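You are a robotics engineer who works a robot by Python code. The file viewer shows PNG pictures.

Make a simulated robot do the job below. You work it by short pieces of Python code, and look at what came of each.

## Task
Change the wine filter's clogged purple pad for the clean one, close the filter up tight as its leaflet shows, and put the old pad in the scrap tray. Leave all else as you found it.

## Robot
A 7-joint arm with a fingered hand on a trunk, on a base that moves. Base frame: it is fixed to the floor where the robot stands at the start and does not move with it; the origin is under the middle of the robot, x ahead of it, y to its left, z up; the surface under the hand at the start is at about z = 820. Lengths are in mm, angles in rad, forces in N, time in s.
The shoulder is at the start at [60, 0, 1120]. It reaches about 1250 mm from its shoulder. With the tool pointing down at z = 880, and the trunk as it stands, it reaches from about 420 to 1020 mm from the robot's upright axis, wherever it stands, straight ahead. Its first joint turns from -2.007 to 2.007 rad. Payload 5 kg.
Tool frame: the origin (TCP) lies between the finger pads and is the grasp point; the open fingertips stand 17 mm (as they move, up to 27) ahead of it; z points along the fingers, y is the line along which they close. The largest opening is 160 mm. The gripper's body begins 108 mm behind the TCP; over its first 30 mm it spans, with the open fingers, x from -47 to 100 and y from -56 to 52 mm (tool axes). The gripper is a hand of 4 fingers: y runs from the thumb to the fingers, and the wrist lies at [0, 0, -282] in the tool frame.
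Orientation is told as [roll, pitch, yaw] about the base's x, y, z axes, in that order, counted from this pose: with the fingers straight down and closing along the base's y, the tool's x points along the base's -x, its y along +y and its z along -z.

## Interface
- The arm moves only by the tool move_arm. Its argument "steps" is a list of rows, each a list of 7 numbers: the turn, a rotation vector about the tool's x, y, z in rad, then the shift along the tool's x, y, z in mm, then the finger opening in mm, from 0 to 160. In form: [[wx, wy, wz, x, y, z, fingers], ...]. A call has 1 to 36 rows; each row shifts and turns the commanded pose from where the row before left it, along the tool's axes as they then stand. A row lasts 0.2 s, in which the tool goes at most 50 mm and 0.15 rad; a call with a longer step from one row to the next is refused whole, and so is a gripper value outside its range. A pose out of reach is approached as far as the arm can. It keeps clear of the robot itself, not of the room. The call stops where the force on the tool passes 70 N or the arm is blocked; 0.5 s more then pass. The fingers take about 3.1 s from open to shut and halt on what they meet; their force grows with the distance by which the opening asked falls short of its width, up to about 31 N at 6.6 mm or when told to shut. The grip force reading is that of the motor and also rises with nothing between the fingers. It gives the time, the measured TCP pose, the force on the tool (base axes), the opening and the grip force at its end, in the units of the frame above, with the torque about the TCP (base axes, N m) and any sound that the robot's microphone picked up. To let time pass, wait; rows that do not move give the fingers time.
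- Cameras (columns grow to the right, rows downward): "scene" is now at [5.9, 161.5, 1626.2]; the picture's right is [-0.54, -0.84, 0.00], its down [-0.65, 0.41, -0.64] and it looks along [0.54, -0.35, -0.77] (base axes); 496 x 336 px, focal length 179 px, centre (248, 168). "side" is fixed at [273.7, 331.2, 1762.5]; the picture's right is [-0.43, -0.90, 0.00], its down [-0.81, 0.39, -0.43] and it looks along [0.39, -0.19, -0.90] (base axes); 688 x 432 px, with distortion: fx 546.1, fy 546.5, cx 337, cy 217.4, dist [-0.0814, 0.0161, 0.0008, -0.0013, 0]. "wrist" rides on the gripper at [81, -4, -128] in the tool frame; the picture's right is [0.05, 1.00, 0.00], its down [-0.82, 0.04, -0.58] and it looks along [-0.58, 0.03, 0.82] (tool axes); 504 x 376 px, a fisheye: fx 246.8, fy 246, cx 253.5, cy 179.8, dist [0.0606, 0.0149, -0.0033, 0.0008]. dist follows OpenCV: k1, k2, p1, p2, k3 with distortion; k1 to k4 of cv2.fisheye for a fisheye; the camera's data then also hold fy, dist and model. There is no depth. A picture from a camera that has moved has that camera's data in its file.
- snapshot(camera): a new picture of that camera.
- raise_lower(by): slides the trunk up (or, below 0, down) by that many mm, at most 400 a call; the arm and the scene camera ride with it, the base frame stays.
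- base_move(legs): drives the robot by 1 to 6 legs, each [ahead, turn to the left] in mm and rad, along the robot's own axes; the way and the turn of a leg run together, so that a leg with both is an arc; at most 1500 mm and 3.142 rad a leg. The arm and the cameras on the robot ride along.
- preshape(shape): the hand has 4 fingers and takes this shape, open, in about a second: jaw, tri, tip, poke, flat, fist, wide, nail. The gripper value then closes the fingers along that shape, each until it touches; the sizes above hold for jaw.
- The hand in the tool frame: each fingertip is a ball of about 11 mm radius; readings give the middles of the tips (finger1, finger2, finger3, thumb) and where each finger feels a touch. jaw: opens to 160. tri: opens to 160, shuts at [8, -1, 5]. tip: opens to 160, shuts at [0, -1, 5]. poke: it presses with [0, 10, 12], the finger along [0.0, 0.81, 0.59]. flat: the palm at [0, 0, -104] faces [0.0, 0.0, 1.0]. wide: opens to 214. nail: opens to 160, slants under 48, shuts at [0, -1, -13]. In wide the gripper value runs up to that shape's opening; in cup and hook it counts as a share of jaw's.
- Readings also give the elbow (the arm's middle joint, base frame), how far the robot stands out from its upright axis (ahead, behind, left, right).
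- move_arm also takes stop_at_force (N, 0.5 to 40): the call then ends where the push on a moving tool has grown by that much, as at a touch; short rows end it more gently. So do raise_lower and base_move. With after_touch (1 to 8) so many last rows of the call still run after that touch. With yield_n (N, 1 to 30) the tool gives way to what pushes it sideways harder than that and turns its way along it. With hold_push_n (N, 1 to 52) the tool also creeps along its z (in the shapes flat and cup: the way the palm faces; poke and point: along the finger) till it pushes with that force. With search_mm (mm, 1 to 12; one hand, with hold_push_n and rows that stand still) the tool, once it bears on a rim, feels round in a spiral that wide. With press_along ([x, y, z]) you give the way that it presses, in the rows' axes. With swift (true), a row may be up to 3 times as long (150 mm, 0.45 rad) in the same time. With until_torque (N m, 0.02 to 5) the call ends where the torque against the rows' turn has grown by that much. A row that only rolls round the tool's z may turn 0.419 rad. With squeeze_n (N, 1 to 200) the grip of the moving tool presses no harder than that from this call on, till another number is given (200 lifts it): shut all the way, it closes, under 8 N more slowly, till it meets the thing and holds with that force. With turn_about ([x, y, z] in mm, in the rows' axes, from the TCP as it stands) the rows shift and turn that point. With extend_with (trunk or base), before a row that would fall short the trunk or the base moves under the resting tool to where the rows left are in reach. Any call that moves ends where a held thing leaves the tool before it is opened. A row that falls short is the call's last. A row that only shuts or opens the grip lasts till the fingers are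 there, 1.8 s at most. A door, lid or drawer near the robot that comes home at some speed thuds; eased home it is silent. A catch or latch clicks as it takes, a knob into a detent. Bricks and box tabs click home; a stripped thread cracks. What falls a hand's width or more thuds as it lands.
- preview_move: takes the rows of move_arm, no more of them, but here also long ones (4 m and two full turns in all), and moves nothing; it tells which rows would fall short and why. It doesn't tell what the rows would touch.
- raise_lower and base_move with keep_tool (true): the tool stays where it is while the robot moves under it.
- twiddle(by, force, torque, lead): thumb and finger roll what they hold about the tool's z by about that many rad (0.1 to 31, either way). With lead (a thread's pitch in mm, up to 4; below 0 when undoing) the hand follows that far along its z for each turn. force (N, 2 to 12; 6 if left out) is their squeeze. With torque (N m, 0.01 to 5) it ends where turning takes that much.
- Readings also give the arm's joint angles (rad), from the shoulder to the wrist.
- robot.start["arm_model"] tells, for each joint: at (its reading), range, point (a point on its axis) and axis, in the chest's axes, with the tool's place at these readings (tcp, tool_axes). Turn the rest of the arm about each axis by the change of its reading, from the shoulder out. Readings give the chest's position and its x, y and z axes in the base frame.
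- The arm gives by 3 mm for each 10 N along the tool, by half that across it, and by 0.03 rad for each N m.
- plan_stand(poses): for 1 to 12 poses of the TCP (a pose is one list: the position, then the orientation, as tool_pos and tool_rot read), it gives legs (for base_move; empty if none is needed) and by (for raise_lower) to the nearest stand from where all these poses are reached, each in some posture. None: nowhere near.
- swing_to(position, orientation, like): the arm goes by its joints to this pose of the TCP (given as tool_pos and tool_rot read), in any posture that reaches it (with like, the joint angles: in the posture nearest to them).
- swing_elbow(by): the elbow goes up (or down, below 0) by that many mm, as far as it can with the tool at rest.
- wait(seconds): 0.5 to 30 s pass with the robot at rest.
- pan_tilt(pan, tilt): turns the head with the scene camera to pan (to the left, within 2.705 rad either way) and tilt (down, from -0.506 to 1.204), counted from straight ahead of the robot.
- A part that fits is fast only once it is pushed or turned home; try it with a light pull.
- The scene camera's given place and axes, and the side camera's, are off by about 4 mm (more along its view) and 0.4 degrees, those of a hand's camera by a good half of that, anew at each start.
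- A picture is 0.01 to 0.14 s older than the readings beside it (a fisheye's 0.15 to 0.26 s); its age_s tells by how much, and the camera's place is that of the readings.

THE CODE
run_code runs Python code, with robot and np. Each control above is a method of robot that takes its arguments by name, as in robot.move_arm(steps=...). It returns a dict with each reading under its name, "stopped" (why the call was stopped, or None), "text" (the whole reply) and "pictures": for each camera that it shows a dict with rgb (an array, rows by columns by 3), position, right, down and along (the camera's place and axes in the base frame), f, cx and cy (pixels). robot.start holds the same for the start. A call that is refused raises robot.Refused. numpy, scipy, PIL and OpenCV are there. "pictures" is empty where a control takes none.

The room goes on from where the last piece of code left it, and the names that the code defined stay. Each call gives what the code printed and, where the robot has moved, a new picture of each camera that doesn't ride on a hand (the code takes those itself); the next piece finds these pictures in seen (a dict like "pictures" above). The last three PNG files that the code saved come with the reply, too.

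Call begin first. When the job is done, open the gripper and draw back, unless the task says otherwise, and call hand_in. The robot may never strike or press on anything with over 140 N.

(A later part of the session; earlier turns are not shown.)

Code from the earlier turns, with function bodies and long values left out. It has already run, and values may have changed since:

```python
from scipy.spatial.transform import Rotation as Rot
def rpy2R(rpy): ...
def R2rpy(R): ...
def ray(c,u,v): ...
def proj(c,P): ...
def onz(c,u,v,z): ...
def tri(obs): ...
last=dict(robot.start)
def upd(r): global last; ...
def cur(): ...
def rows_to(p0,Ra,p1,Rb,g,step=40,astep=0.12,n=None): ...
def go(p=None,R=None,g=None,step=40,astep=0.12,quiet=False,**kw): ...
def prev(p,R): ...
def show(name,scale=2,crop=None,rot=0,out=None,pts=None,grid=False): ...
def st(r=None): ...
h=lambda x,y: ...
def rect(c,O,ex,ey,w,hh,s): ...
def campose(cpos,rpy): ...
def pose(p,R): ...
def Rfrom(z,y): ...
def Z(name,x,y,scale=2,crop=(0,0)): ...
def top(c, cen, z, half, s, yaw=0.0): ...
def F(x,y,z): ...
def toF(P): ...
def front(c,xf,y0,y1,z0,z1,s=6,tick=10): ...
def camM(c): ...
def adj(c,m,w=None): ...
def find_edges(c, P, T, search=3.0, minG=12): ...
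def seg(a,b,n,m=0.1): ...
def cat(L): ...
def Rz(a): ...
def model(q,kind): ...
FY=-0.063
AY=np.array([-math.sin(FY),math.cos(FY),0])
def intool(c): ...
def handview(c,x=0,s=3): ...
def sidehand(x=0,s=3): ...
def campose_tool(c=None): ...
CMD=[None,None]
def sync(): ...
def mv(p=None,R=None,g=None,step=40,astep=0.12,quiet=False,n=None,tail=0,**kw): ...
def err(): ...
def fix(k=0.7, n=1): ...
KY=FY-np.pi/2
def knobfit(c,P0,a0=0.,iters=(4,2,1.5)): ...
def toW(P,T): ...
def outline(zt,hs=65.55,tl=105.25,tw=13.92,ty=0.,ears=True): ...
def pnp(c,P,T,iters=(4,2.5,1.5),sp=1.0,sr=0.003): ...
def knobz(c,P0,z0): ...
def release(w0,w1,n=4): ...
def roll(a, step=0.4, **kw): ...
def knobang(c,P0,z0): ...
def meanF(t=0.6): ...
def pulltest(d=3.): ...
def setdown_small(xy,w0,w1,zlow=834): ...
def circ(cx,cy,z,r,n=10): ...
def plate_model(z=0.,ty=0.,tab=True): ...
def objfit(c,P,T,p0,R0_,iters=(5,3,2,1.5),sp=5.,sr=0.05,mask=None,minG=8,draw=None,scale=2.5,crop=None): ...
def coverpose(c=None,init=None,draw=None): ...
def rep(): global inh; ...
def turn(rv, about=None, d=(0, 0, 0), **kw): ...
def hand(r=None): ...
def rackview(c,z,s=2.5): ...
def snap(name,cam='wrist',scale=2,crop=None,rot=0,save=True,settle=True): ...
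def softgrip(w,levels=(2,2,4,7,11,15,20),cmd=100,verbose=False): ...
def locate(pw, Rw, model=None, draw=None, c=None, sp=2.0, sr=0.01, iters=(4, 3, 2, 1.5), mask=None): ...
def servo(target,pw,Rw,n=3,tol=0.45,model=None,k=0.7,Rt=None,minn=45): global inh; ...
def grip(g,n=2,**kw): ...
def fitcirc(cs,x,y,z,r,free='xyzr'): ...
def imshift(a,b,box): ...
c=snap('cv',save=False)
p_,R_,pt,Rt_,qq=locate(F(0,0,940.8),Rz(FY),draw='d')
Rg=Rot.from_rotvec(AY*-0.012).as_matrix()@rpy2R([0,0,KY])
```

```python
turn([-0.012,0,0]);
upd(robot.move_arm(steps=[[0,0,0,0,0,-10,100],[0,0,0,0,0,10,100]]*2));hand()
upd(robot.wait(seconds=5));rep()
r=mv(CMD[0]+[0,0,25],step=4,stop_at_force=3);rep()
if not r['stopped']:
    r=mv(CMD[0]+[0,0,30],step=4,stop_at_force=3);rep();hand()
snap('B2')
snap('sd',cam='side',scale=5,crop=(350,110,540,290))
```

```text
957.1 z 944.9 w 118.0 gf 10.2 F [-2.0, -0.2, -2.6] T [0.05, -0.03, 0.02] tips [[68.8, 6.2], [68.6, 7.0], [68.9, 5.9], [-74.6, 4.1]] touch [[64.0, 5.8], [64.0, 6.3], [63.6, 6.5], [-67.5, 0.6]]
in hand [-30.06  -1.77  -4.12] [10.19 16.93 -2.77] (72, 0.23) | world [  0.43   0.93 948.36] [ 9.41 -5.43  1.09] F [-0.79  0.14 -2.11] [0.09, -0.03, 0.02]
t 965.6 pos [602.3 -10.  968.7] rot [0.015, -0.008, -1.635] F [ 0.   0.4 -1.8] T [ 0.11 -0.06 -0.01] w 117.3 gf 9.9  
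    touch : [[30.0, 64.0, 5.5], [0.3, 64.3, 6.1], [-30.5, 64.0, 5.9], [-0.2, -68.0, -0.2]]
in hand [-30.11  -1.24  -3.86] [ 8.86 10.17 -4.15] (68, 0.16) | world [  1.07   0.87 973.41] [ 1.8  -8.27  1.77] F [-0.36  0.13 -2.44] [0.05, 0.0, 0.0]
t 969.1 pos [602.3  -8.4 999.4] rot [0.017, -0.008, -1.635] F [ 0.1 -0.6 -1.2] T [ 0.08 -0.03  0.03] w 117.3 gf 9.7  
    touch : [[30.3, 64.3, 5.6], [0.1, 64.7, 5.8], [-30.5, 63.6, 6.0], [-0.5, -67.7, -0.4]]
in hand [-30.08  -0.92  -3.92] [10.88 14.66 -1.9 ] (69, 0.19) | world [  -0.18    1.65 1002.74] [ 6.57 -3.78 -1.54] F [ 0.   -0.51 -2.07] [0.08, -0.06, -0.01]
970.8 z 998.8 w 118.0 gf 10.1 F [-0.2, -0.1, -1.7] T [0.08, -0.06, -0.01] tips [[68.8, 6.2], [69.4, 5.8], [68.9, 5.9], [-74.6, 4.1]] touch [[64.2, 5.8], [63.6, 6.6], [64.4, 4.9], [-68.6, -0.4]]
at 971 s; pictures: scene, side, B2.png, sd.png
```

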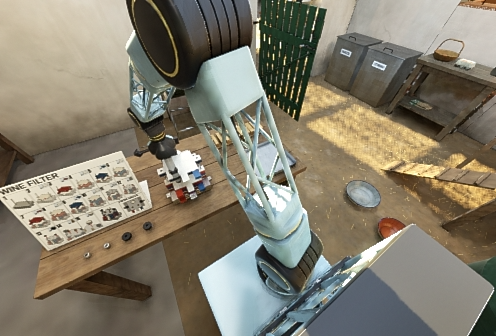

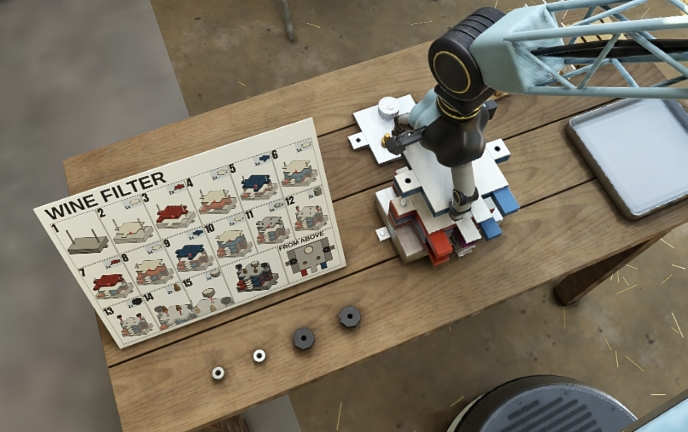

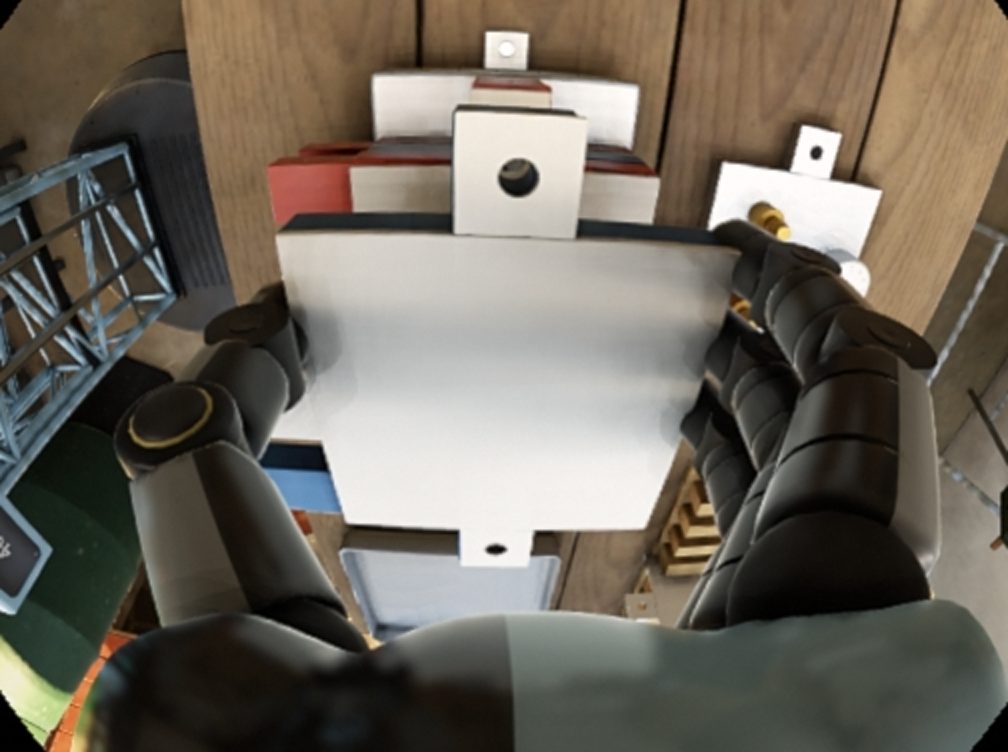

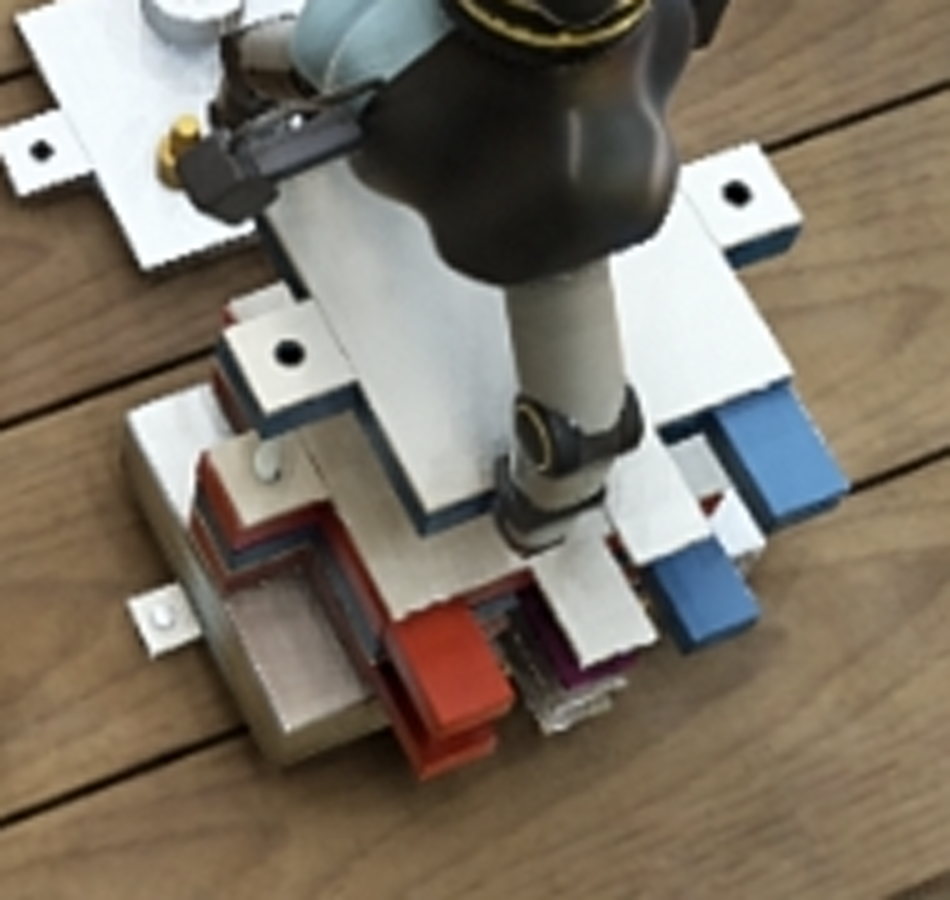

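```python
mv(CMD[0]+[0,0,45],step=8,quiet=True)
z=CMD[0][2]
mv(F(120,-250,z),step=15,quiet=True)
mv(F(251,-505,z),step=15);rep();print(last['joint angles'])
mv(F(251,-505,930),step=12,stop_at_force=3);rep()
snap('B3')
```

```text
t 981.8 pos [ 815.9 -561.1 1043.9] rot [0.015, -0.006, -1.635] F [-0.6 -0.1 -3.3] T [ 0.05 -0.05  0.  ] w 118.0 gf 9.7  
    touch : [[30.2, 63.8, 6.3], [-0.4, 63.7, 6.0], [-30.2, 64.3, 4.8], [-0.2, -68.2, -0.6]]
in hand [-30.08  -0.63  -3.62] [12.14 20.62 -1.47] (75, 0.2) | world [ 247.37 -536.7  1048.77] [13.13 -3.8  -0.01] F [-0.66 -0.27 -1.85] [0.07, -0.03, -0.01]
[0.412, 0.904, -0.094, 0.913, 0.073, 1.309, -0.429]
t 988.5 pos [ 814.5 -561.2  930.1] rot [0.015, -0.008, -1.635] F [ 1.   0.2 -2.6] T [ 0.09 -0.03  0.03] w 117.9 gf 10.2  
    touch : [[30.4, 64.3, 6.7], [0.5, 64.5, 6.0], [-29.9, 63.7, 5.7], [0.3, -68.3, 0.3]]
in hand [-30.08  -0.9   -3.61] [15.81 27.24 -3.  ] (70, 0.2) | world [ 249.05 -537.47  933.55] [18.11  0.34  0.43] F [-0.17  0.39 -2.37] [0.07, 0.02, 0.0]
at 991 s; pictures: scene, side, B3.png
```

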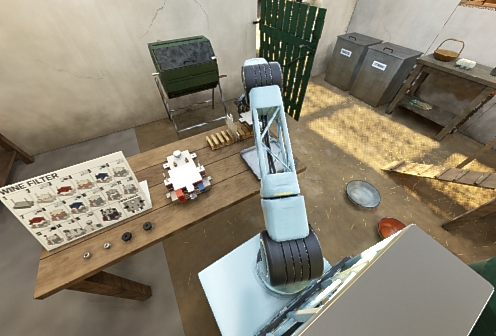

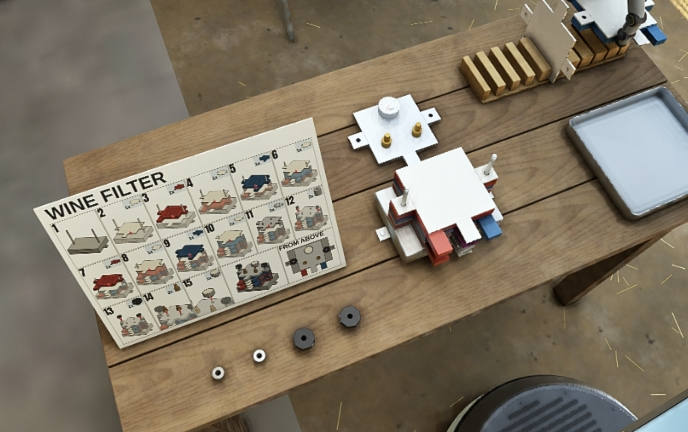

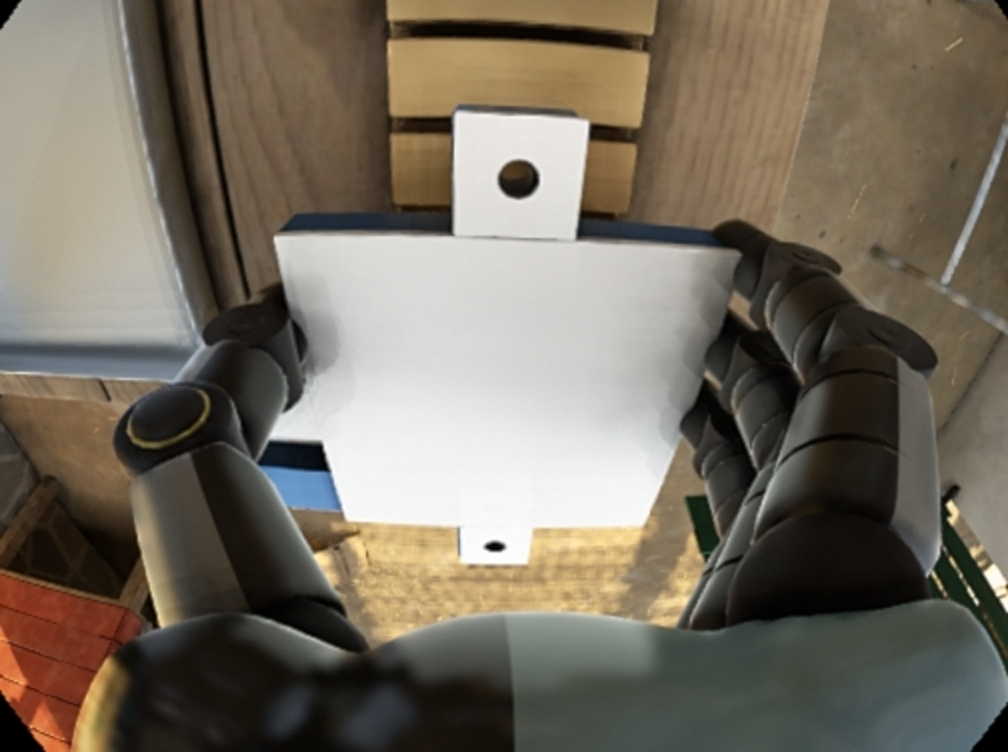

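```python
turn([-0.016,0,0],d=(0,0,0))
P=CMD[0].copy();mv([P[0],P[1],886],step=8,stop_at_force=3,quiet=True)
def settle_down(W,maxn=14,st_=1.0):
    for i in range(maxn):
        f=meanF(0.5);print('  ',f,last['tool_pos'],last['wrist_torque'])
        if f[2]>-0.25*W+0.2: return True
        turn([0,0,0],d=(0,0,-st_))
    return False
ok=settle_down(2.1,st_=1.2)
rep()
if ok:
    BLUE_TCP=(CMD[0].copy(),CMD[1].copy())
    for g in (124,132,144): grip(g,2);hand()
    rep()
    mv(CMD[0]+[0,0,50],step=8,stop_at_force=3)
    p_,R_,pt,Rt_,qq=locate(F(249,-537,881),Rz(FY),draw='d',sp=3,sr=0.02,iters=(6,4,2,1.5));print(toF(p_),Rot.from_matrix(Rz(-FY)@R_).as_rotvec()*1e3,qq);BLUEP=(p_,R_)
```

```text
[ 0.01 -0.32 -2.38] [814.1, -562.4, 887.2] [0.06, -0.01, 0.01]
   [ 0.   -0.09 -2.51] [815.1, -561.6, 884.6] [0.03, 0.0, 0.0]
   [-0.06  0.07 -2.11] [815.1, -562.1, 884.3] [0.08, -0.03, 0.05]
   [-0.36 -0.31 -2.09] [815.4, -561.4, 883.0] [0.08, -0.01, -0.01]
   [-0.35  0.15 -2.02] [815.3, -562.0, 881.5] [0.04, 0.01, -0.02]
   [-0.17  0.07 -2.54] [815.5, -562.1, 880.2] [0.07, 0.0, -0.02]
   [ 0.26  0.11 -2.38] [815.0, -561.8, 878.9] [0.06, -0.05, -0.01]
   [-0.05 -0.04 -2.15] [815.4, -562.2, 877.9] [0.05, -0.01, 0.01]
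   [-0.19 -0.31 -2.25] [815.2, -562.4, 876.8] [0.08, -0.02, 0.04]
   [-0.24 -0.04 -2.07] [815.6, -562.8, 876.3] [0.06, -0.01, -0.05]
   [ 0.1  -0.11 -2.63] [815.1, -563.3, 873.2] [0.08, 0.01, 0.0]
   [-0.01 -0.23 -1.79] [816.8, -561.7, 872.4] [0.06, -0.03, 0.02]
   [-0.06  0.23 -1.29] [815.8, -563.5, 872.7] [0.03, -0.02, 0.02]
   [ 0.96 -0.52  2.28] [815.3, -563.2, 872.2] [-0.01, -0.09, 0.03]
in hand [-30.18  -0.76  -3.96] [10.71 19.14 -1.5 ] (69, 0.17) | world [ 248.99 -537.76  876.34] [-7.07 -5.58  0.81] F [ 0.85 -0.77  2.11] [0.0, -0.06, 0.0]
1011.5 z 871.6 w 123.2 gf 0.1 F [-0.5, -0.8, -0.4] T [-0.02, -0.06, -0.04] tips [[72.8, 6.5], [73.2, 6.2], [72.8, 5.9], [-76.9, 2.9]] touch [[65.0, 5.2], [64.7, 4.7], [65.3, 4.3], [-67.2, 0.4]]
1012.4 z 871.8 w 131.8 gf 0.1 F [-0.3, 0.0, 0.3] T [-0.01, 0.0, -0.02] tips [[76.8, 6.5], [75.2, 6.0], [75.9, 7.2], [-79.4, 3.7]] touch []
1013.4 z 871.9 w 143.6 gf 0.0 F [-0.3, -0.1, 0.2] T [-0.02, -0.02, 0.02] tips [[82.9, 5.8], [81.7, 6.4], [81.8, 6.5], [-84.9, 3.9]] touch []
in hand [-30.03   0.41  -4.09] [18.87 21.48  5.58] (75, 0.16) | world [ 250.12 -537.67  876.45] [-4.42  4.16 -6.67] F [ 0.03 -0.05 -0.17] [0.0, -0.02, 0.01]
t 1017.5 pos [ 816.3 -561.4  920.3] rot [0.014, -0.026, -1.635] F [-0.7  0.2  0.8] T [-0.01  0.03  0.05] w 143.6 gf 0.1  
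[ 249.49 -537.09  876.3 ] [-2.34 -4.5  -0.77] (79, 0.18)
at 1018 s; pictures: scene, side, d.png
```

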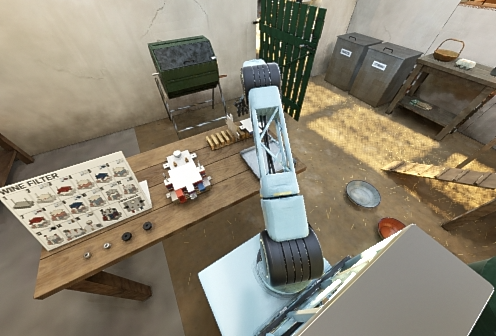

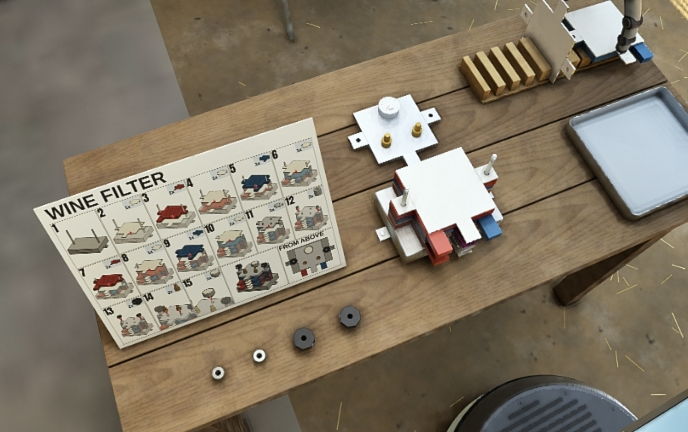

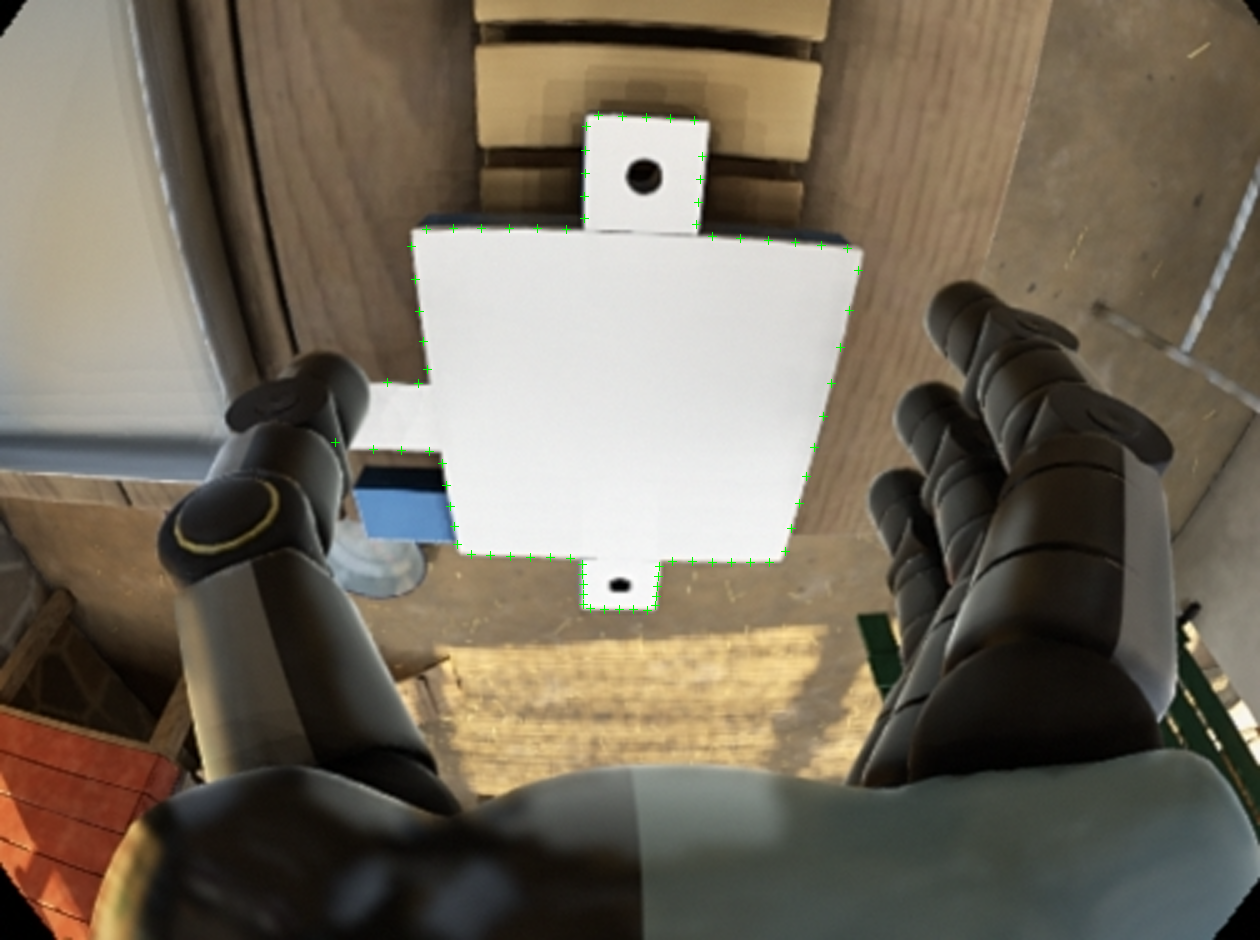

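```python
P=CMD[0].copy();mv([P[0],P[1],1050],[0,0,KY],step=25,quiet=True)
mv(F(100,-200,1050),quiet=True)
mv(F(1,-28,1030),Rg,g=146,quiet=True);print(fix(0.4))
p_,R_,pt,Rt_,qq=locate(F(0,0,921.2),Rz(FY),draw='d');print(toF(p_),Rot.from_matrix(Rz(-FY)@R_).as_rotvec()*1e3,qq)
mv(F(1,-28,945),quiet=True,stop_at_force=3)
r=mv(F(1,-28,917),step=3,stop_at_force=3)
e=servo([28,-1.2,-5.5],F(0,0,921.2),Rz(FY),n=4,minn=35)
snap('C0')
```

```text
(array([-0.76,  0.73, -0.7 , -4.72, -1.9 , -3.48]), array([-0.28, -1.77,  0.  , -6.12, -1.61, -3.2 ]))
[  0.47   0.87 921.61] [-1.73 -2.88  0.31] (72, 0.15)
t 1031.4 pos [597.5 -69.6 916.2] rot [0.013, -0.005, -1.636] F [-0.3 -1.   0.6] T [-0.02  0.06  0.02] w 145.4 gf 0.1  
    touch : [None, None, None, [-6.1, -95.6, 16.3]]
  servo [0.82 0.86 1.39] [ 9.57  1.75 -3.05] (63, 0.15) world [  0.47  -0.64 919.91]
  servo [-0.06  0.39  0.61] [ 5.53  2.06 -2.61] (62, 0.15) world [  0.96  -0.83 921.27]
at 1034 s; pictures: scene, side, d.png, C0.png
```

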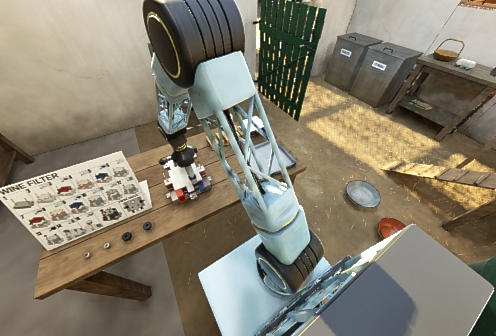

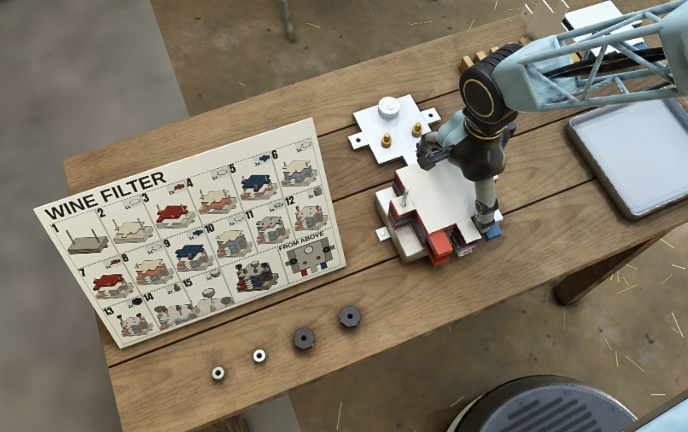

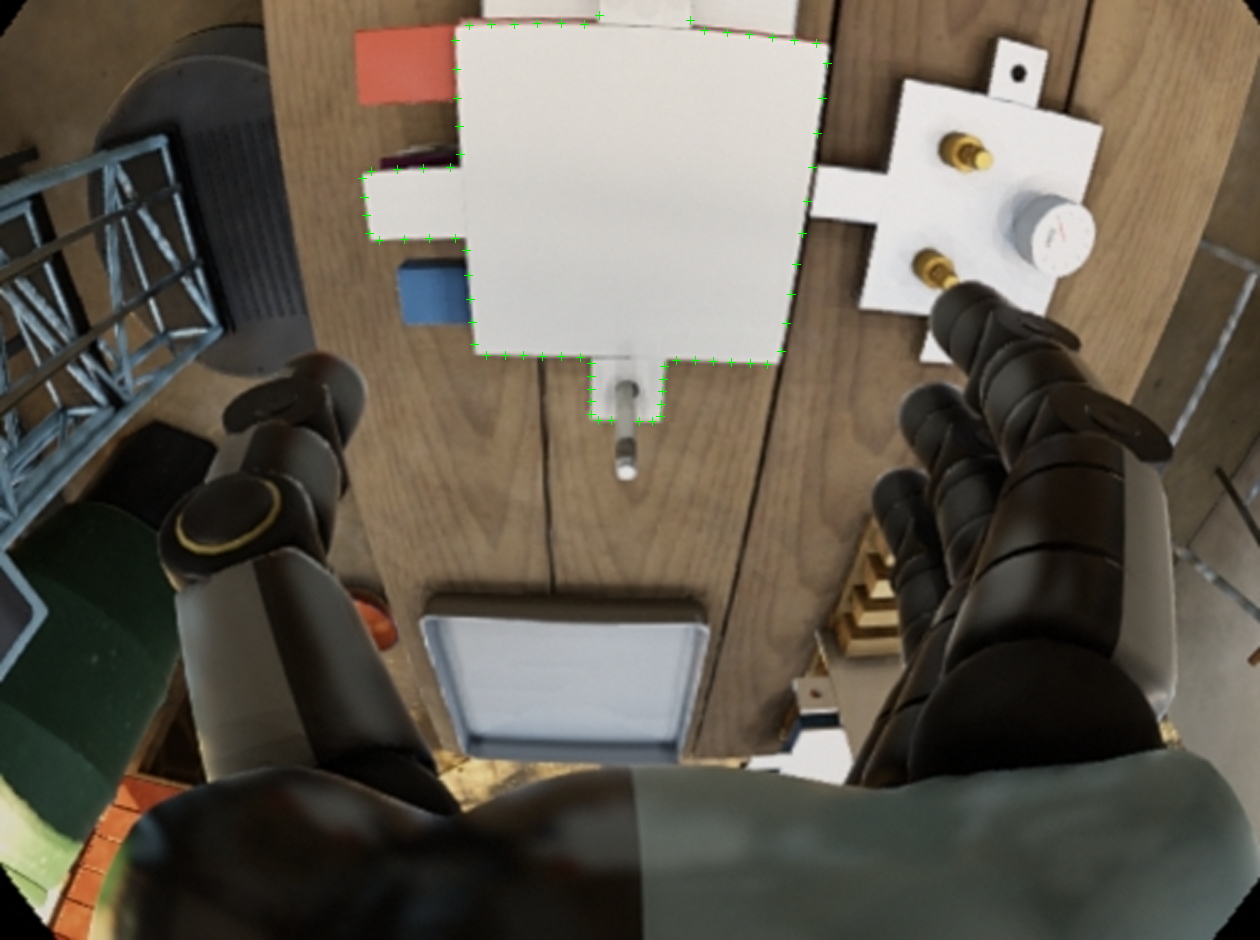

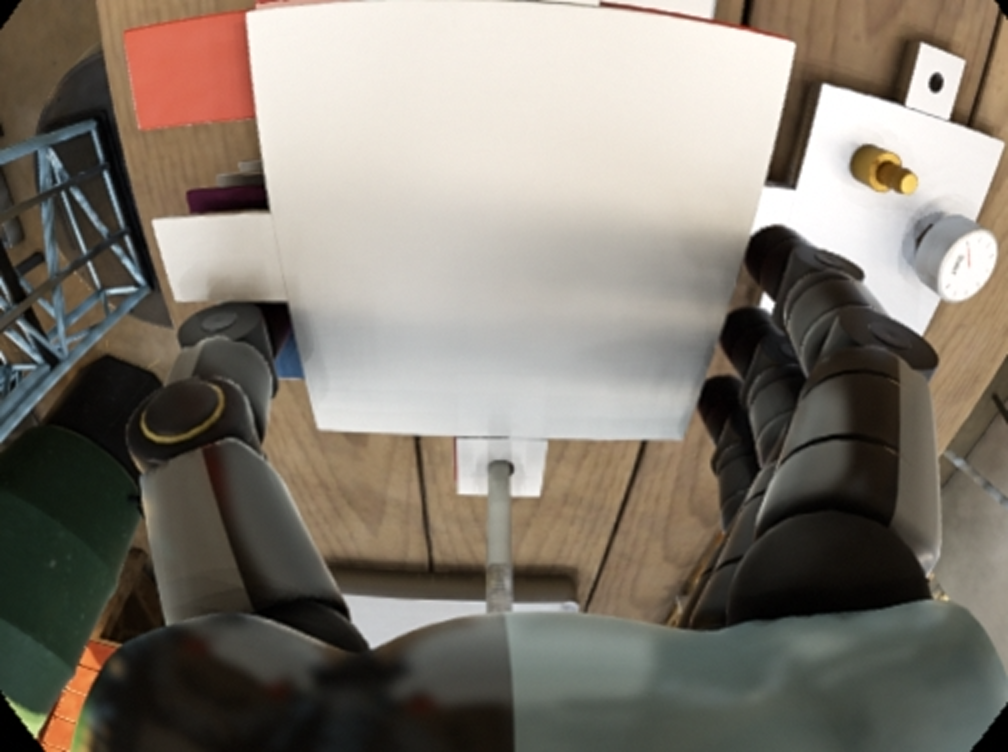

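```python
ok=softgrip(132,levels=(2,2,4,6,8,10),verbose=True)
rep()
if ok:
  for i in range(5):
    turn([0,0,0],d=(0,0,2));hand();rep()
snap('C1')
```

```text
1036.9 z 915.9 w 123.2 gf 1.6 F [2.4, -0.7, 2.1] T [-0.02, 0.07, 0.05] tips [[71.2, 5.7], [71.8, 5.7], [72.3, 6.4], [-79.0, 4.2]] touch [None, None, None, [-84.9, 12.0]]
1037.8 z 916.0 w 122.8 gf 2.2 F [0.9, 0.4, 3.2] T [0.0, 0.21, -0.02] tips [[70.0, 5.5], [70.5, 5.7], [72.3, 6.4], [-78.6, 3.5]] touch [[63.7, 7.0], [64.0, 6.2], [64.3, 6.7], [-85.7, 14.8]]
1038.5 z 915.8 w 121.2 gf 4.5 F [0.8, 0.3, 2.3] T [-0.02, 0.31, 0.01] tips [[70.0, 5.5], [70.2, 6.2], [70.4, 6.1], [-77.4, 4.1]] touch [[62.5, 5.6], [62.9, 6.3], [64.3, 5.9], [-80.4, 10.0]]
1039.6 z 917.0 w 121.4 gf 5.9 F [0.6, 0.9, 4.1] T [0.01, 0.11, 0.0] tips [[70.0, 5.5], [70.2, 6.2], [71.3, 6.6], [-75.8, 3.4]] touch [[62.6, 5.8], [64.2, 5.9], [64.1, 7.1], [-68.2, 2.0]]
push-up at 6
1039.6 z 917.0 w 121.4 gf 5.9 F [0.6, 0.9, 4.1] T [0.01, 0.11, 0.0] tips [[70.0, 5.5], [70.2, 6.2], [71.3, 6.6], [-75.8, 3.4]] touch [[62.6, 5.8], [64.2, 5.9], [64.1, 7.1], [-68.2, 2.0]]
in hand [29.03 -1.57 -3.94] [ 8.37  1.83 -3.01] (60, 0.16) | world [  0.12  -0.32 920.63] [-4.11 -2.91 -0.58] F [ 1.13 -0.02  5.42] [-0.04, 0.11, 0.0]
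at 1042 s; pictures: scene, side, C1.png
```

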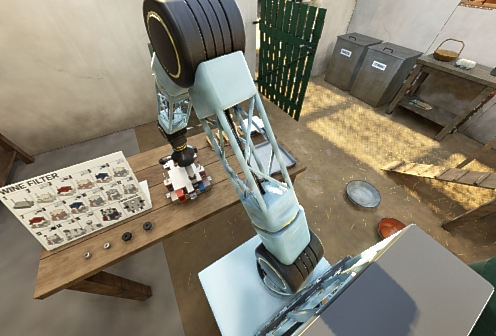

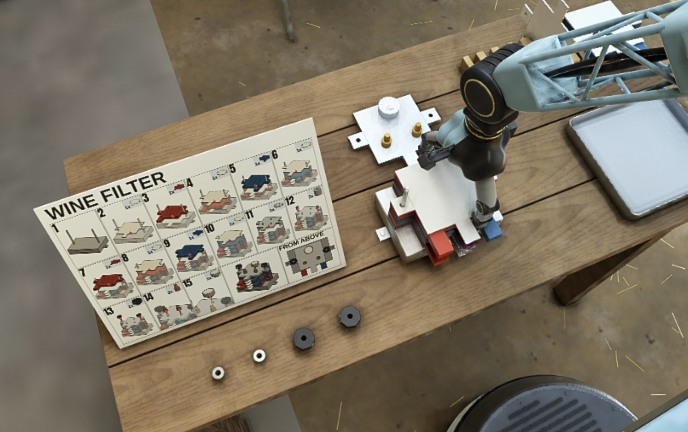

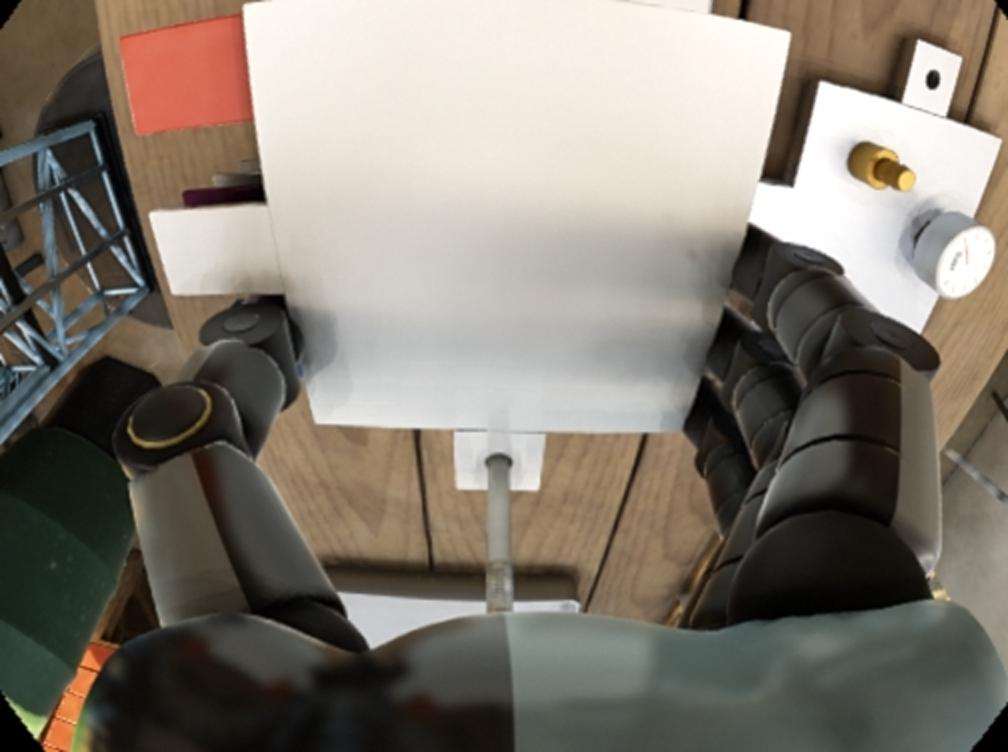

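```python
turn([0,0,0],d=(0,0,1.5));hand()
for sq in (8,10):
    grip(100,3,squeeze_n=sq);hand()
for i in range(4):
    turn([0.004,0,0],d=(0,0,2));hand();rep()
```

```text
1042.7 z 917.1 w 119.0 gf 5.7 F [1.7, 0.5, 3.4] T [-0.02, 0.15, -0.08] tips [[69.1, 5.9], [69.5, 7.1], [70.5, 5.5], [-76.2, 4.3]] touch [[63.2, 6.2], [63.4, 5.8], [64.0, 6.4], [-73.6, 5.2]]
1043.4 z 917.0 w 117.3 gf 8.0 F [0.2, -0.1, 1.7] T [0.06, 0.0, -0.05] tips [[67.9, 6.4], [69.0, 6.5], [68.2, 5.3], [-75.7, 3.7]] touch [[63.2, 5.7], [63.2, 5.8], [62.6, 6.3], [-68.9, 2.2]]
1044.1 z 917.2 w 117.3 gf 9.9 F [1.5, 0.5, 1.6] T [0.01, 0.03, -0.04] tips [[67.9, 6.4], [68.5, 5.5], [68.2, 5.3], [-75.7, 3.7]] touch [[63.3, 6.5], [62.6, 6.2], [63.2, 6.6], [-68.5, 2.0]]
1044.7 z 917.2 w 117.3 gf 9.8 F [0.4, 0.6, -1.0] T [-0.03, 0.02, -0.02] tips [[67.9, 6.4], [68.5, 5.5], [68.2, 5.3], [-75.7, 3.7]] touch [[62.9, 6.7], [63.4, 5.5], [63.1, 5.6], [-69.6, 1.2]]
in hand [30.21 -1.93 -3.06] [11.19 -5.96 -5.2 ] (56, 0.17) | world [  0.14   3.28 920.36] [-5.93 -5.27 -0.02] F [ 0.1  -0.81 -1.77] [-0.04, 0.01, -0.01]
1046.8 z 918.4 w 117.8 gf 9.7 F [0.5, -1.5, -2.1] T [-0.08, 0.0, 0.01] tips [[67.9, 6.4], [68.5, 5.5], [68.2, 5.3], [-75.7, 3.7]] touch [[62.7, 5.2], [63.1, 5.3], [62.9, 5.6], [-69.2, 1.5]]
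in hand [30.14 -1.85 -2.86] [11.31 -8.27 -5.27] (55, 0.11) | world [ -0.6    0.88 922.21] [-7.17 -6.49  1.14] F [-0.15 -1.12 -2.79] [-0.04, 0.0, 0.01]
1048.9 z 921.5 w 117.8 gf 10.0 F [0.5, 0.3, -1.8] T [-0.08, 0.03, -0.07] tips [[67.9, 6.4], [68.5, 5.5], [68.2, 5.3], [-75.7, 3.7]] touch [[62.9, 6.2], [62.9, 5.9], [62.4, 5.8], [-69.0, 1.3]]
in hand [30.24 -1.79 -2.57] [ 12.1  -15.23  -5.8 ] (56, 0.15) | world [ -0.44   0.85 925.2 ] [-5.78 -2.48  2.11] F [ 0.5  -0.41 -2.39] [-0.08, 0.02, -0.05]
1051.0 z 922.6 w 117.7 gf 10.1 F [1.9, 0.0, -2.2] T [-0.05, -0.03, -0.04] tips [[67.9, 6.4], [69.1, 6.0], [68.2, 5.3], [-75.7, 3.7]] touch [[62.5, 5.5], [63.0, 6.3], [63.6, 5.2], [-69.1, 0.9]]
in hand [30.21 -1.65 -2.39] [ 11.96 -18.64  -6.01] (56, 0.15) | world [ -0.97   1.9  925.26] [-8.38 -0.69 -1.07] F [ 1.96 -0.44 -2.83] [-0.09, 0.0, -0.01]
at 1053 s; pictures: scene, side
```

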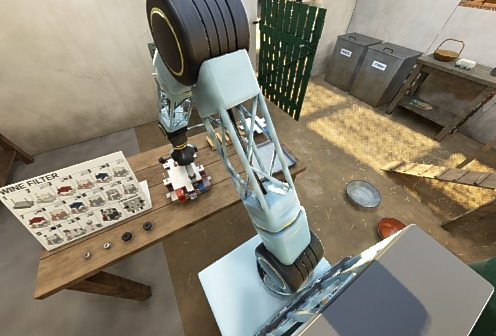

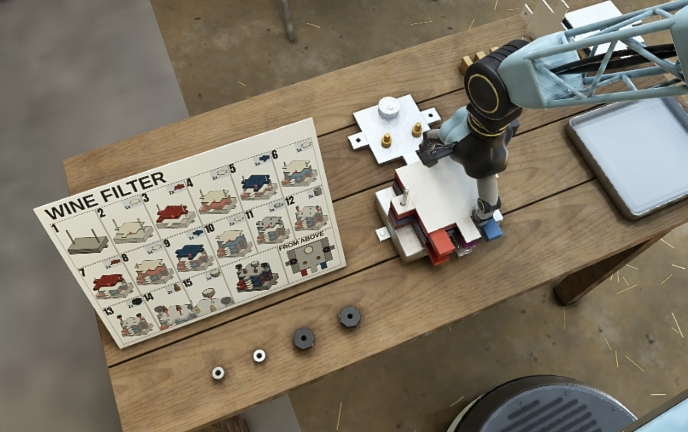

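```python
turn([0.006,0,0],d=(0.8,-0.8,4))
upd(robot.move_arm(steps=[[0,0,0,0,0,-10,100],[0,0,0,0,0,10,100]]*2));hand()
rep();upd(robot.wait(seconds=10));rep()
for i in range(3):
    r=mv(CMD[0]+[0,0,15],step=4,stop_at_force=3,quiet=True);rep()
    if r['stopped']: break
hand()
```

```text
1054.5 z 928.8 w 117.7 gf 9.8 F [1.7, -0.2, -1.6] T [-0.07, -0.05, -0.11] tips [[67.9, 6.4], [69.1, 6.0], [68.2, 5.3], [-75.7, 3.7]] touch [[63.6, 6.6], [63.5, 6.2], [64.4, 5.9], [-69.7, 0.9]]
in hand [30.42 -1.68 -1.93] [ 14.48 -31.16  -4.45] (56, 0.14) | world [  1.2    1.29 930.52] [-15.08   1.74   4.93] F [ 0.47  0.08 -1.97] [-0.12, -0.01, -0.08]
in hand [30.39 -1.68 -1.92] [ 14.86 -31.28  -5.09] (56, 0.18) | world [  1.21   1.19 930.6 ] [-14.99   2.13   5.57] F [ 0.84 -0.08 -2.11] [-0.08, 0.0, -0.04]
in hand [30.32 -1.68 -1.66] [ 14.97 -36.24  -6.46] (59, 0.16) | world [  0.02   0.59 943.77] [-20.48   2.81   5.88] F [ 0.69  0.18 -2.33] [-0.11, 0.01, -0.13]
in hand [30.3  -1.69 -1.48] [ 16.27 -41.02  -7.26] (61, 0.16) | world [ -1.17   1.21 959.74] [-24.33   4.2    6.21] F [ 0.79 -0.15 -2.29] [-0.06, -0.01, -0.08]
in hand [30.37 -1.77 -1.06] [ 15.63 -52.75  -9.  ] (58, 0.16) | world [ -0.29   1.51 974.34] [-36.28   2.45   8.46] F [ 0.55 -0.05 -2.44] [-0.07, -0.01, -0.09]
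1076.2 z 973.0 w 117.8 gf 10.4 F [0.5, -0.7, -2.7] T [-0.07, -0.01, -0.09] tips [[69.4, 6.4], [69.1, 6.0], [68.2, 5.3], [-75.7, 3.7]] touch [[63.5, 6.5], [63.1, 6.2], [64.4, 6.0], [-68.6, 1.4]]
at 1076 s; pictures: scene, side
```

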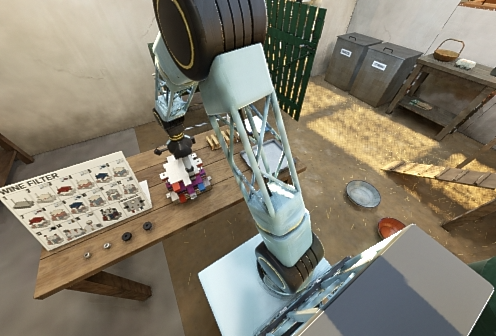

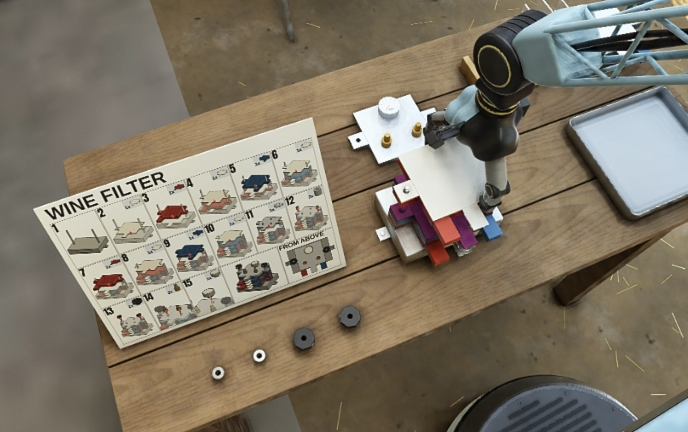

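```python
turn([0.01,0,-0.006],d=(0,0,0))
r=mv(CMD[0]+[0,0,-45],step=4,stop_at_force=3);rep()
settle_down(2.1,st_=1.5);rep()
r=grip(140,3);hand();sync()
mv(F(1,-27,918),Rg,g=142,step=3,quiet=True,stop_at_force=3);print(fix(0.4))
e=servo([27,-1.4,-5.5],F(0,0,921.2),Rz(FY),n=4,minn=35);hand()
```

```text
t 1079.6 pos [599.  -70.3 927.3] rot [0.015, 0.031, -1.636] F [ 0.1  0.9 -2.3] T [-0.12  0.03  0.01] w 117.6 gf 9.3  
    touch : [[30.3, 63.0, 6.2], [0.3, 63.8, 5.8], [-29.9, 62.8, 5.9], [0.2, -68.7, 0.7]]
in hand [30.41 -1.9  -0.96] [ 14.28 -56.51  -9.49] (56, 0.14) | world [  0.57  -0.23 928.78] [-26.19  -1.24   8.26] F [-0.14  0.17 -2.6 ] [-0.06, -0.02, 0.01]
   [ 0.23  0.02 -2.06] [599.1, -70.3, 927.7] [-0.05, 0.0, 0.04]
   [-0.28 -0.34 -2.27] [599.4, -69.9, 926.6] [-0.06, 0.01, 0.02]
   [-0.29 -0.14 -2.19] [600.1, -69.6, 924.4] [-0.05, 0.01, 0.01]
   [ 0.1  -0.02 -2.17] [598.5, -69.1, 923.8] [-0.04, -0.03, 0.0]
   [-0.2  -0.42 -1.86] [600.1, -69.2, 922.3] [-0.09, -0.01, -0.02]
   [-0.3  -0.65 -1.64] [599.7, -70.5, 921.9] [-0.06, -0.02, 0.01]
   [-0.5  -0.29 -1.07] [600.3, -68.9, 919.3] [0.0, -0.04, 0.02]
   [-0.34 -0.77 -0.5 ] [599.0, -69.3, 918.6] [0.07, -0.1, 0.0]
   [ 0.56 -1.56  1.88] [598.1, -69.3, 917.2] [0.06, 0.01, -0.05]
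in hand [30.17 -1.75 -1.83] [ 11.91 -40.07  -4.48] (59, 0.17) | world [  0.44   0.93 919.53] [-3.06 -2.25 -0.29] F [ 1.53 -2.24  2.24] [0.05, 0.02, -0.03]
1094.0 z 917.4 w 138.9 gf 0.1 F [-0.6, -0.8, -0.1] T [0.01, 0.03, 0.02] tips [[79.8, 6.3], [81.1, 5.5], [80.2, 6.3], [-82.8, 4.0]] touch []
(array([-0.55,  0.29,  0.29, -5.85,  0.  , -3.27]), array([ 1.16, -0.27, -0.4 , -5.92,  1.38, -2.21]))
  servo [1.4 0.9 2.5] [10.36  1.81 -1.93] (61, 0.17) world [  0.     1.68 921.12]
  servo [0.22 0.28 0.36] [10.23  2.41 -2.6 ] (64, 0.16) world [  0.23   0.76 919.82]
1098.2 z 915.7 w 139.9 gf 0.1 F [0.1, -0.3, -0.1] T [0.04, 0.0, 0.02] tips [[80.8, 6.0], [82.0, 5.6], [80.9, 6.0], [-82.8, 4.0]] touch []
at 1098 s; pictures: scene, side
```

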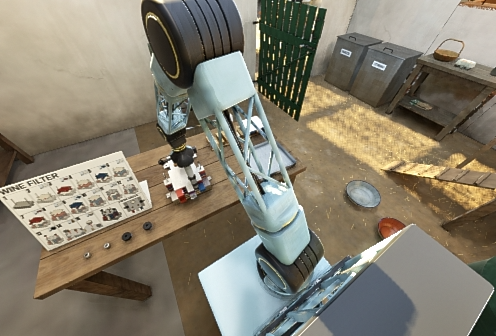

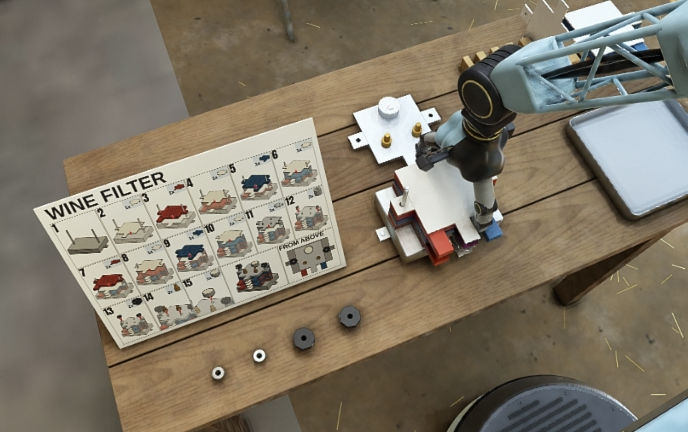

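```python
for g in (137,): grip(g,2)
for sq in (2,2,4,6,8,10):
    r=grip(100,3,squeeze_n=sq);hand()
    if r['contact_force'][2]>2.5: turn([0,0,0],d=(0,0,0.8))
turn([0,0,0],d=(0,0,1.5));hand()
for sq in (12,15):
    r=grip(100,3,squeeze_n=sq);hand()
rep()
for i in range(3):
    turn([0.004,0,0],d=(0,0,2.5));hand();rep()
upd(robot.move_arm(steps=[[0,0,0,0,0,-10,100],[0,0,0,0,0,10,100]]*2));hand();rep()
```

```text
1100.5 z 914.6 w 126.1 gf 2.4 F [0.3, 0.0, 0.2] T [-0.02, -0.04, -0.02] tips [[73.4, 5.7], [71.9, 6.3], [73.0, 5.6], [-80.0, 3.5]] touch [None, [63.9, 6.0], [63.6, 5.8], [-67.5, -1.1]]
1101.2 z 914.7 w 126.4 gf 2.7 F [0.9, 0.8, 0.7] T [-0.01, -0.05, 0.05] tips [[73.4, 5.7], [71.9, 6.3], [73.0, 5.6], [-80.0, 3.5]] touch [[64.5, 5.6], [63.2, 6.5], [64.1, 5.7], [-67.7, -1.3]]
1101.9 z 914.6 w 125.3 gf 3.9 F [1.8, 0.9, 0.6] T [-0.06, 0.0, 0.01] tips [[72.6, 5.8], [71.9, 6.3], [72.7, 5.9], [-79.0, 4.5]] touch [[63.3, 6.3], [63.0, 6.1], [63.1, 6.0], [-69.2, -0.5]]
1102.6 z 914.6 w 124.9 gf 6.4 F [0.3, -0.4, -1.0] T [-0.08, -0.08, 0.01] tips [[71.9, 6.8], [71.9, 6.3], [72.7, 5.9], [-79.0, 4.5]] touch [[63.4, 7.7], [63.4, 5.8], [63.0, 6.4], [-68.3, -0.3]]
1103.3 z 914.7 w 124.8 gf 8.1 F [1.5, -0.8, 0.3] T [-0.02, -0.09, -0.02] tips [[71.9, 6.8], [71.8, 6.1], [72.7, 5.9], [-79.0, 4.5]] touch [[63.9, 6.7], [62.9, 6.5], [63.7, 5.9], [-69.3, -0.7]]
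1104.0 z 914.6 w 124.3 gf 9.9 F [1.9, 0.1, 0.2] T [0.0, -0.04, 0.03] tips [[71.9, 6.8], [71.8, 6.1], [72.7, 5.9], [-79.0, 4.5]] touch [[63.6, 6.8], [63.0, 6.2], [63.3, 5.8], [-69.5, 0.3]]
1104.5 z 915.6 w 124.2 gf 9.9 F [1.3, -0.5, -3.2] T [-0.02, 0.0, -0.02] tips [[71.9, 6.8], [71.8, 6.1], [72.7, 5.9], [-79.0, 4.5]] touch [[63.0, 7.1], [62.5, 6.6], [63.6, 5.3], [-68.7, -0.1]]
1105.2 z 915.6 w 124.1 gf 12.0 F [0.5, -1.0, -2.0] T [-0.04, 0.0, 0.01] tips [[71.9, 6.8], [71.8, 6.1], [72.7, 5.9], [-78.1, 4.0]] touch [[63.1, 7.1], [63.3, 5.2], [62.3, 5.5], [-69.8, -0.3]]
1106.0 z 915.7 w 123.8 gf 14.6 F [0.4, -0.8, -0.9] T [-0.01, -0.05, 0.03] tips [[71.9, 6.8], [71.8, 6.1], [72.7, 5.9], [-78.1, 4.0]] touch [[62.2, 6.9], [63.1, 5.7], [63.1, 5.9], [-68.7, -1.1]]
in hand [27.25 -1.47 -5.05] [12.06 -6.86 -1.67] (63, 0.18) | world [  0.98   2.31 921.89] [-13.18  -0.24  -1.5 ] F [ 0.15 -0.21 -1.57] [-0.01, 0.0, 0.02]
1108.2 z 918.1 w 123.7 gf 14.5 F [0.5, 0.4, -1.7] T [-0.05, 0.0, 0.0] tips [[71.9, 6.8], [71.8, 6.1], [72.7, 5.9], [-78.1, 4.0]] touch [[63.3, 7.0], [63.1, 6.4], [63.5, 5.8], [-68.5, 0.4]]
in hand [27.31 -1.52 -4.86] [ 12.27 -13.34  -1.69] (63, 0.17) | world [ -0.09   0.9  923.53] [-14.47  -4.91  -0.67] F [ 0.02 -0.77 -2.36] [-0.05, -0.03, -0.01]
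1110.3 z 920.9 w 123.7 gf 14.8 F [0.3, -1.2, -3.4] T [-0.05, 0.01, 0.01] tips [[71.9, 6.8], [71.8, 6.1], [72.7, 5.9], [-78.1, 4.0]] touch [[63.6, 6.7], [62.5, 5.8], [63.1, 5.6], [-68.7, -0.2]]
in hand [27.31 -1.52 -4.83] [ 12.06 -12.81  -1.83] (64, 0.18) | world [  0.35   1.16 925.85] [-12.87  -4.75   1.23] F [ 0.18 -1.05 -2.8 ] [-0.07, 0.0, -0.01]
1112.5 z 922.6 w 123.7 gf 15.1 F [-0.1, -1.3, -2.9] T [-0.08, -0.07, 0.0] tips [[71.9, 6.8], [71.8, 6.1], [72.7, 5.9], [-78.1, 4.0]] touch [[63.4, 7.9], [63.1, 5.7], [63.0, 5.8], [-69.1, -0.1]]
in hand [27.31 -1.44 -4.79] [ 13.06 -14.58  -2.08] (62, 0.17) | world [  0.59   1.53 928.3 ] [-5.4  -0.72  1.19] F [ 0.83 -1.66 -2.6 ] [-0.04, -0.02, 0.05]
1115.9 z 926.7 w 123.7 gf 15.1 F [-0.2, -0.2, -2.2] T [-0.07, -0.01, 0.02] tips [[71.9, 6.8], [71.8, 6.1], [72.7, 5.9], [-78.1, 4.0]] touch [[63.3, 6.8], [62.5, 5.7], [63.4, 5.7], [-68.4, -0.3]]
in hand [27.32 -1.51 -4.52] [ 11.47 -22.69  -2.36] (61, 0.21) | world [  0.82   0.87 930.38] [-12.54  -2.58  -0.26] F [ 0.31 -0.3  -2.34] [-0.06, 0.02, 0.03]
at 1118 s; pictures: scene, side
```

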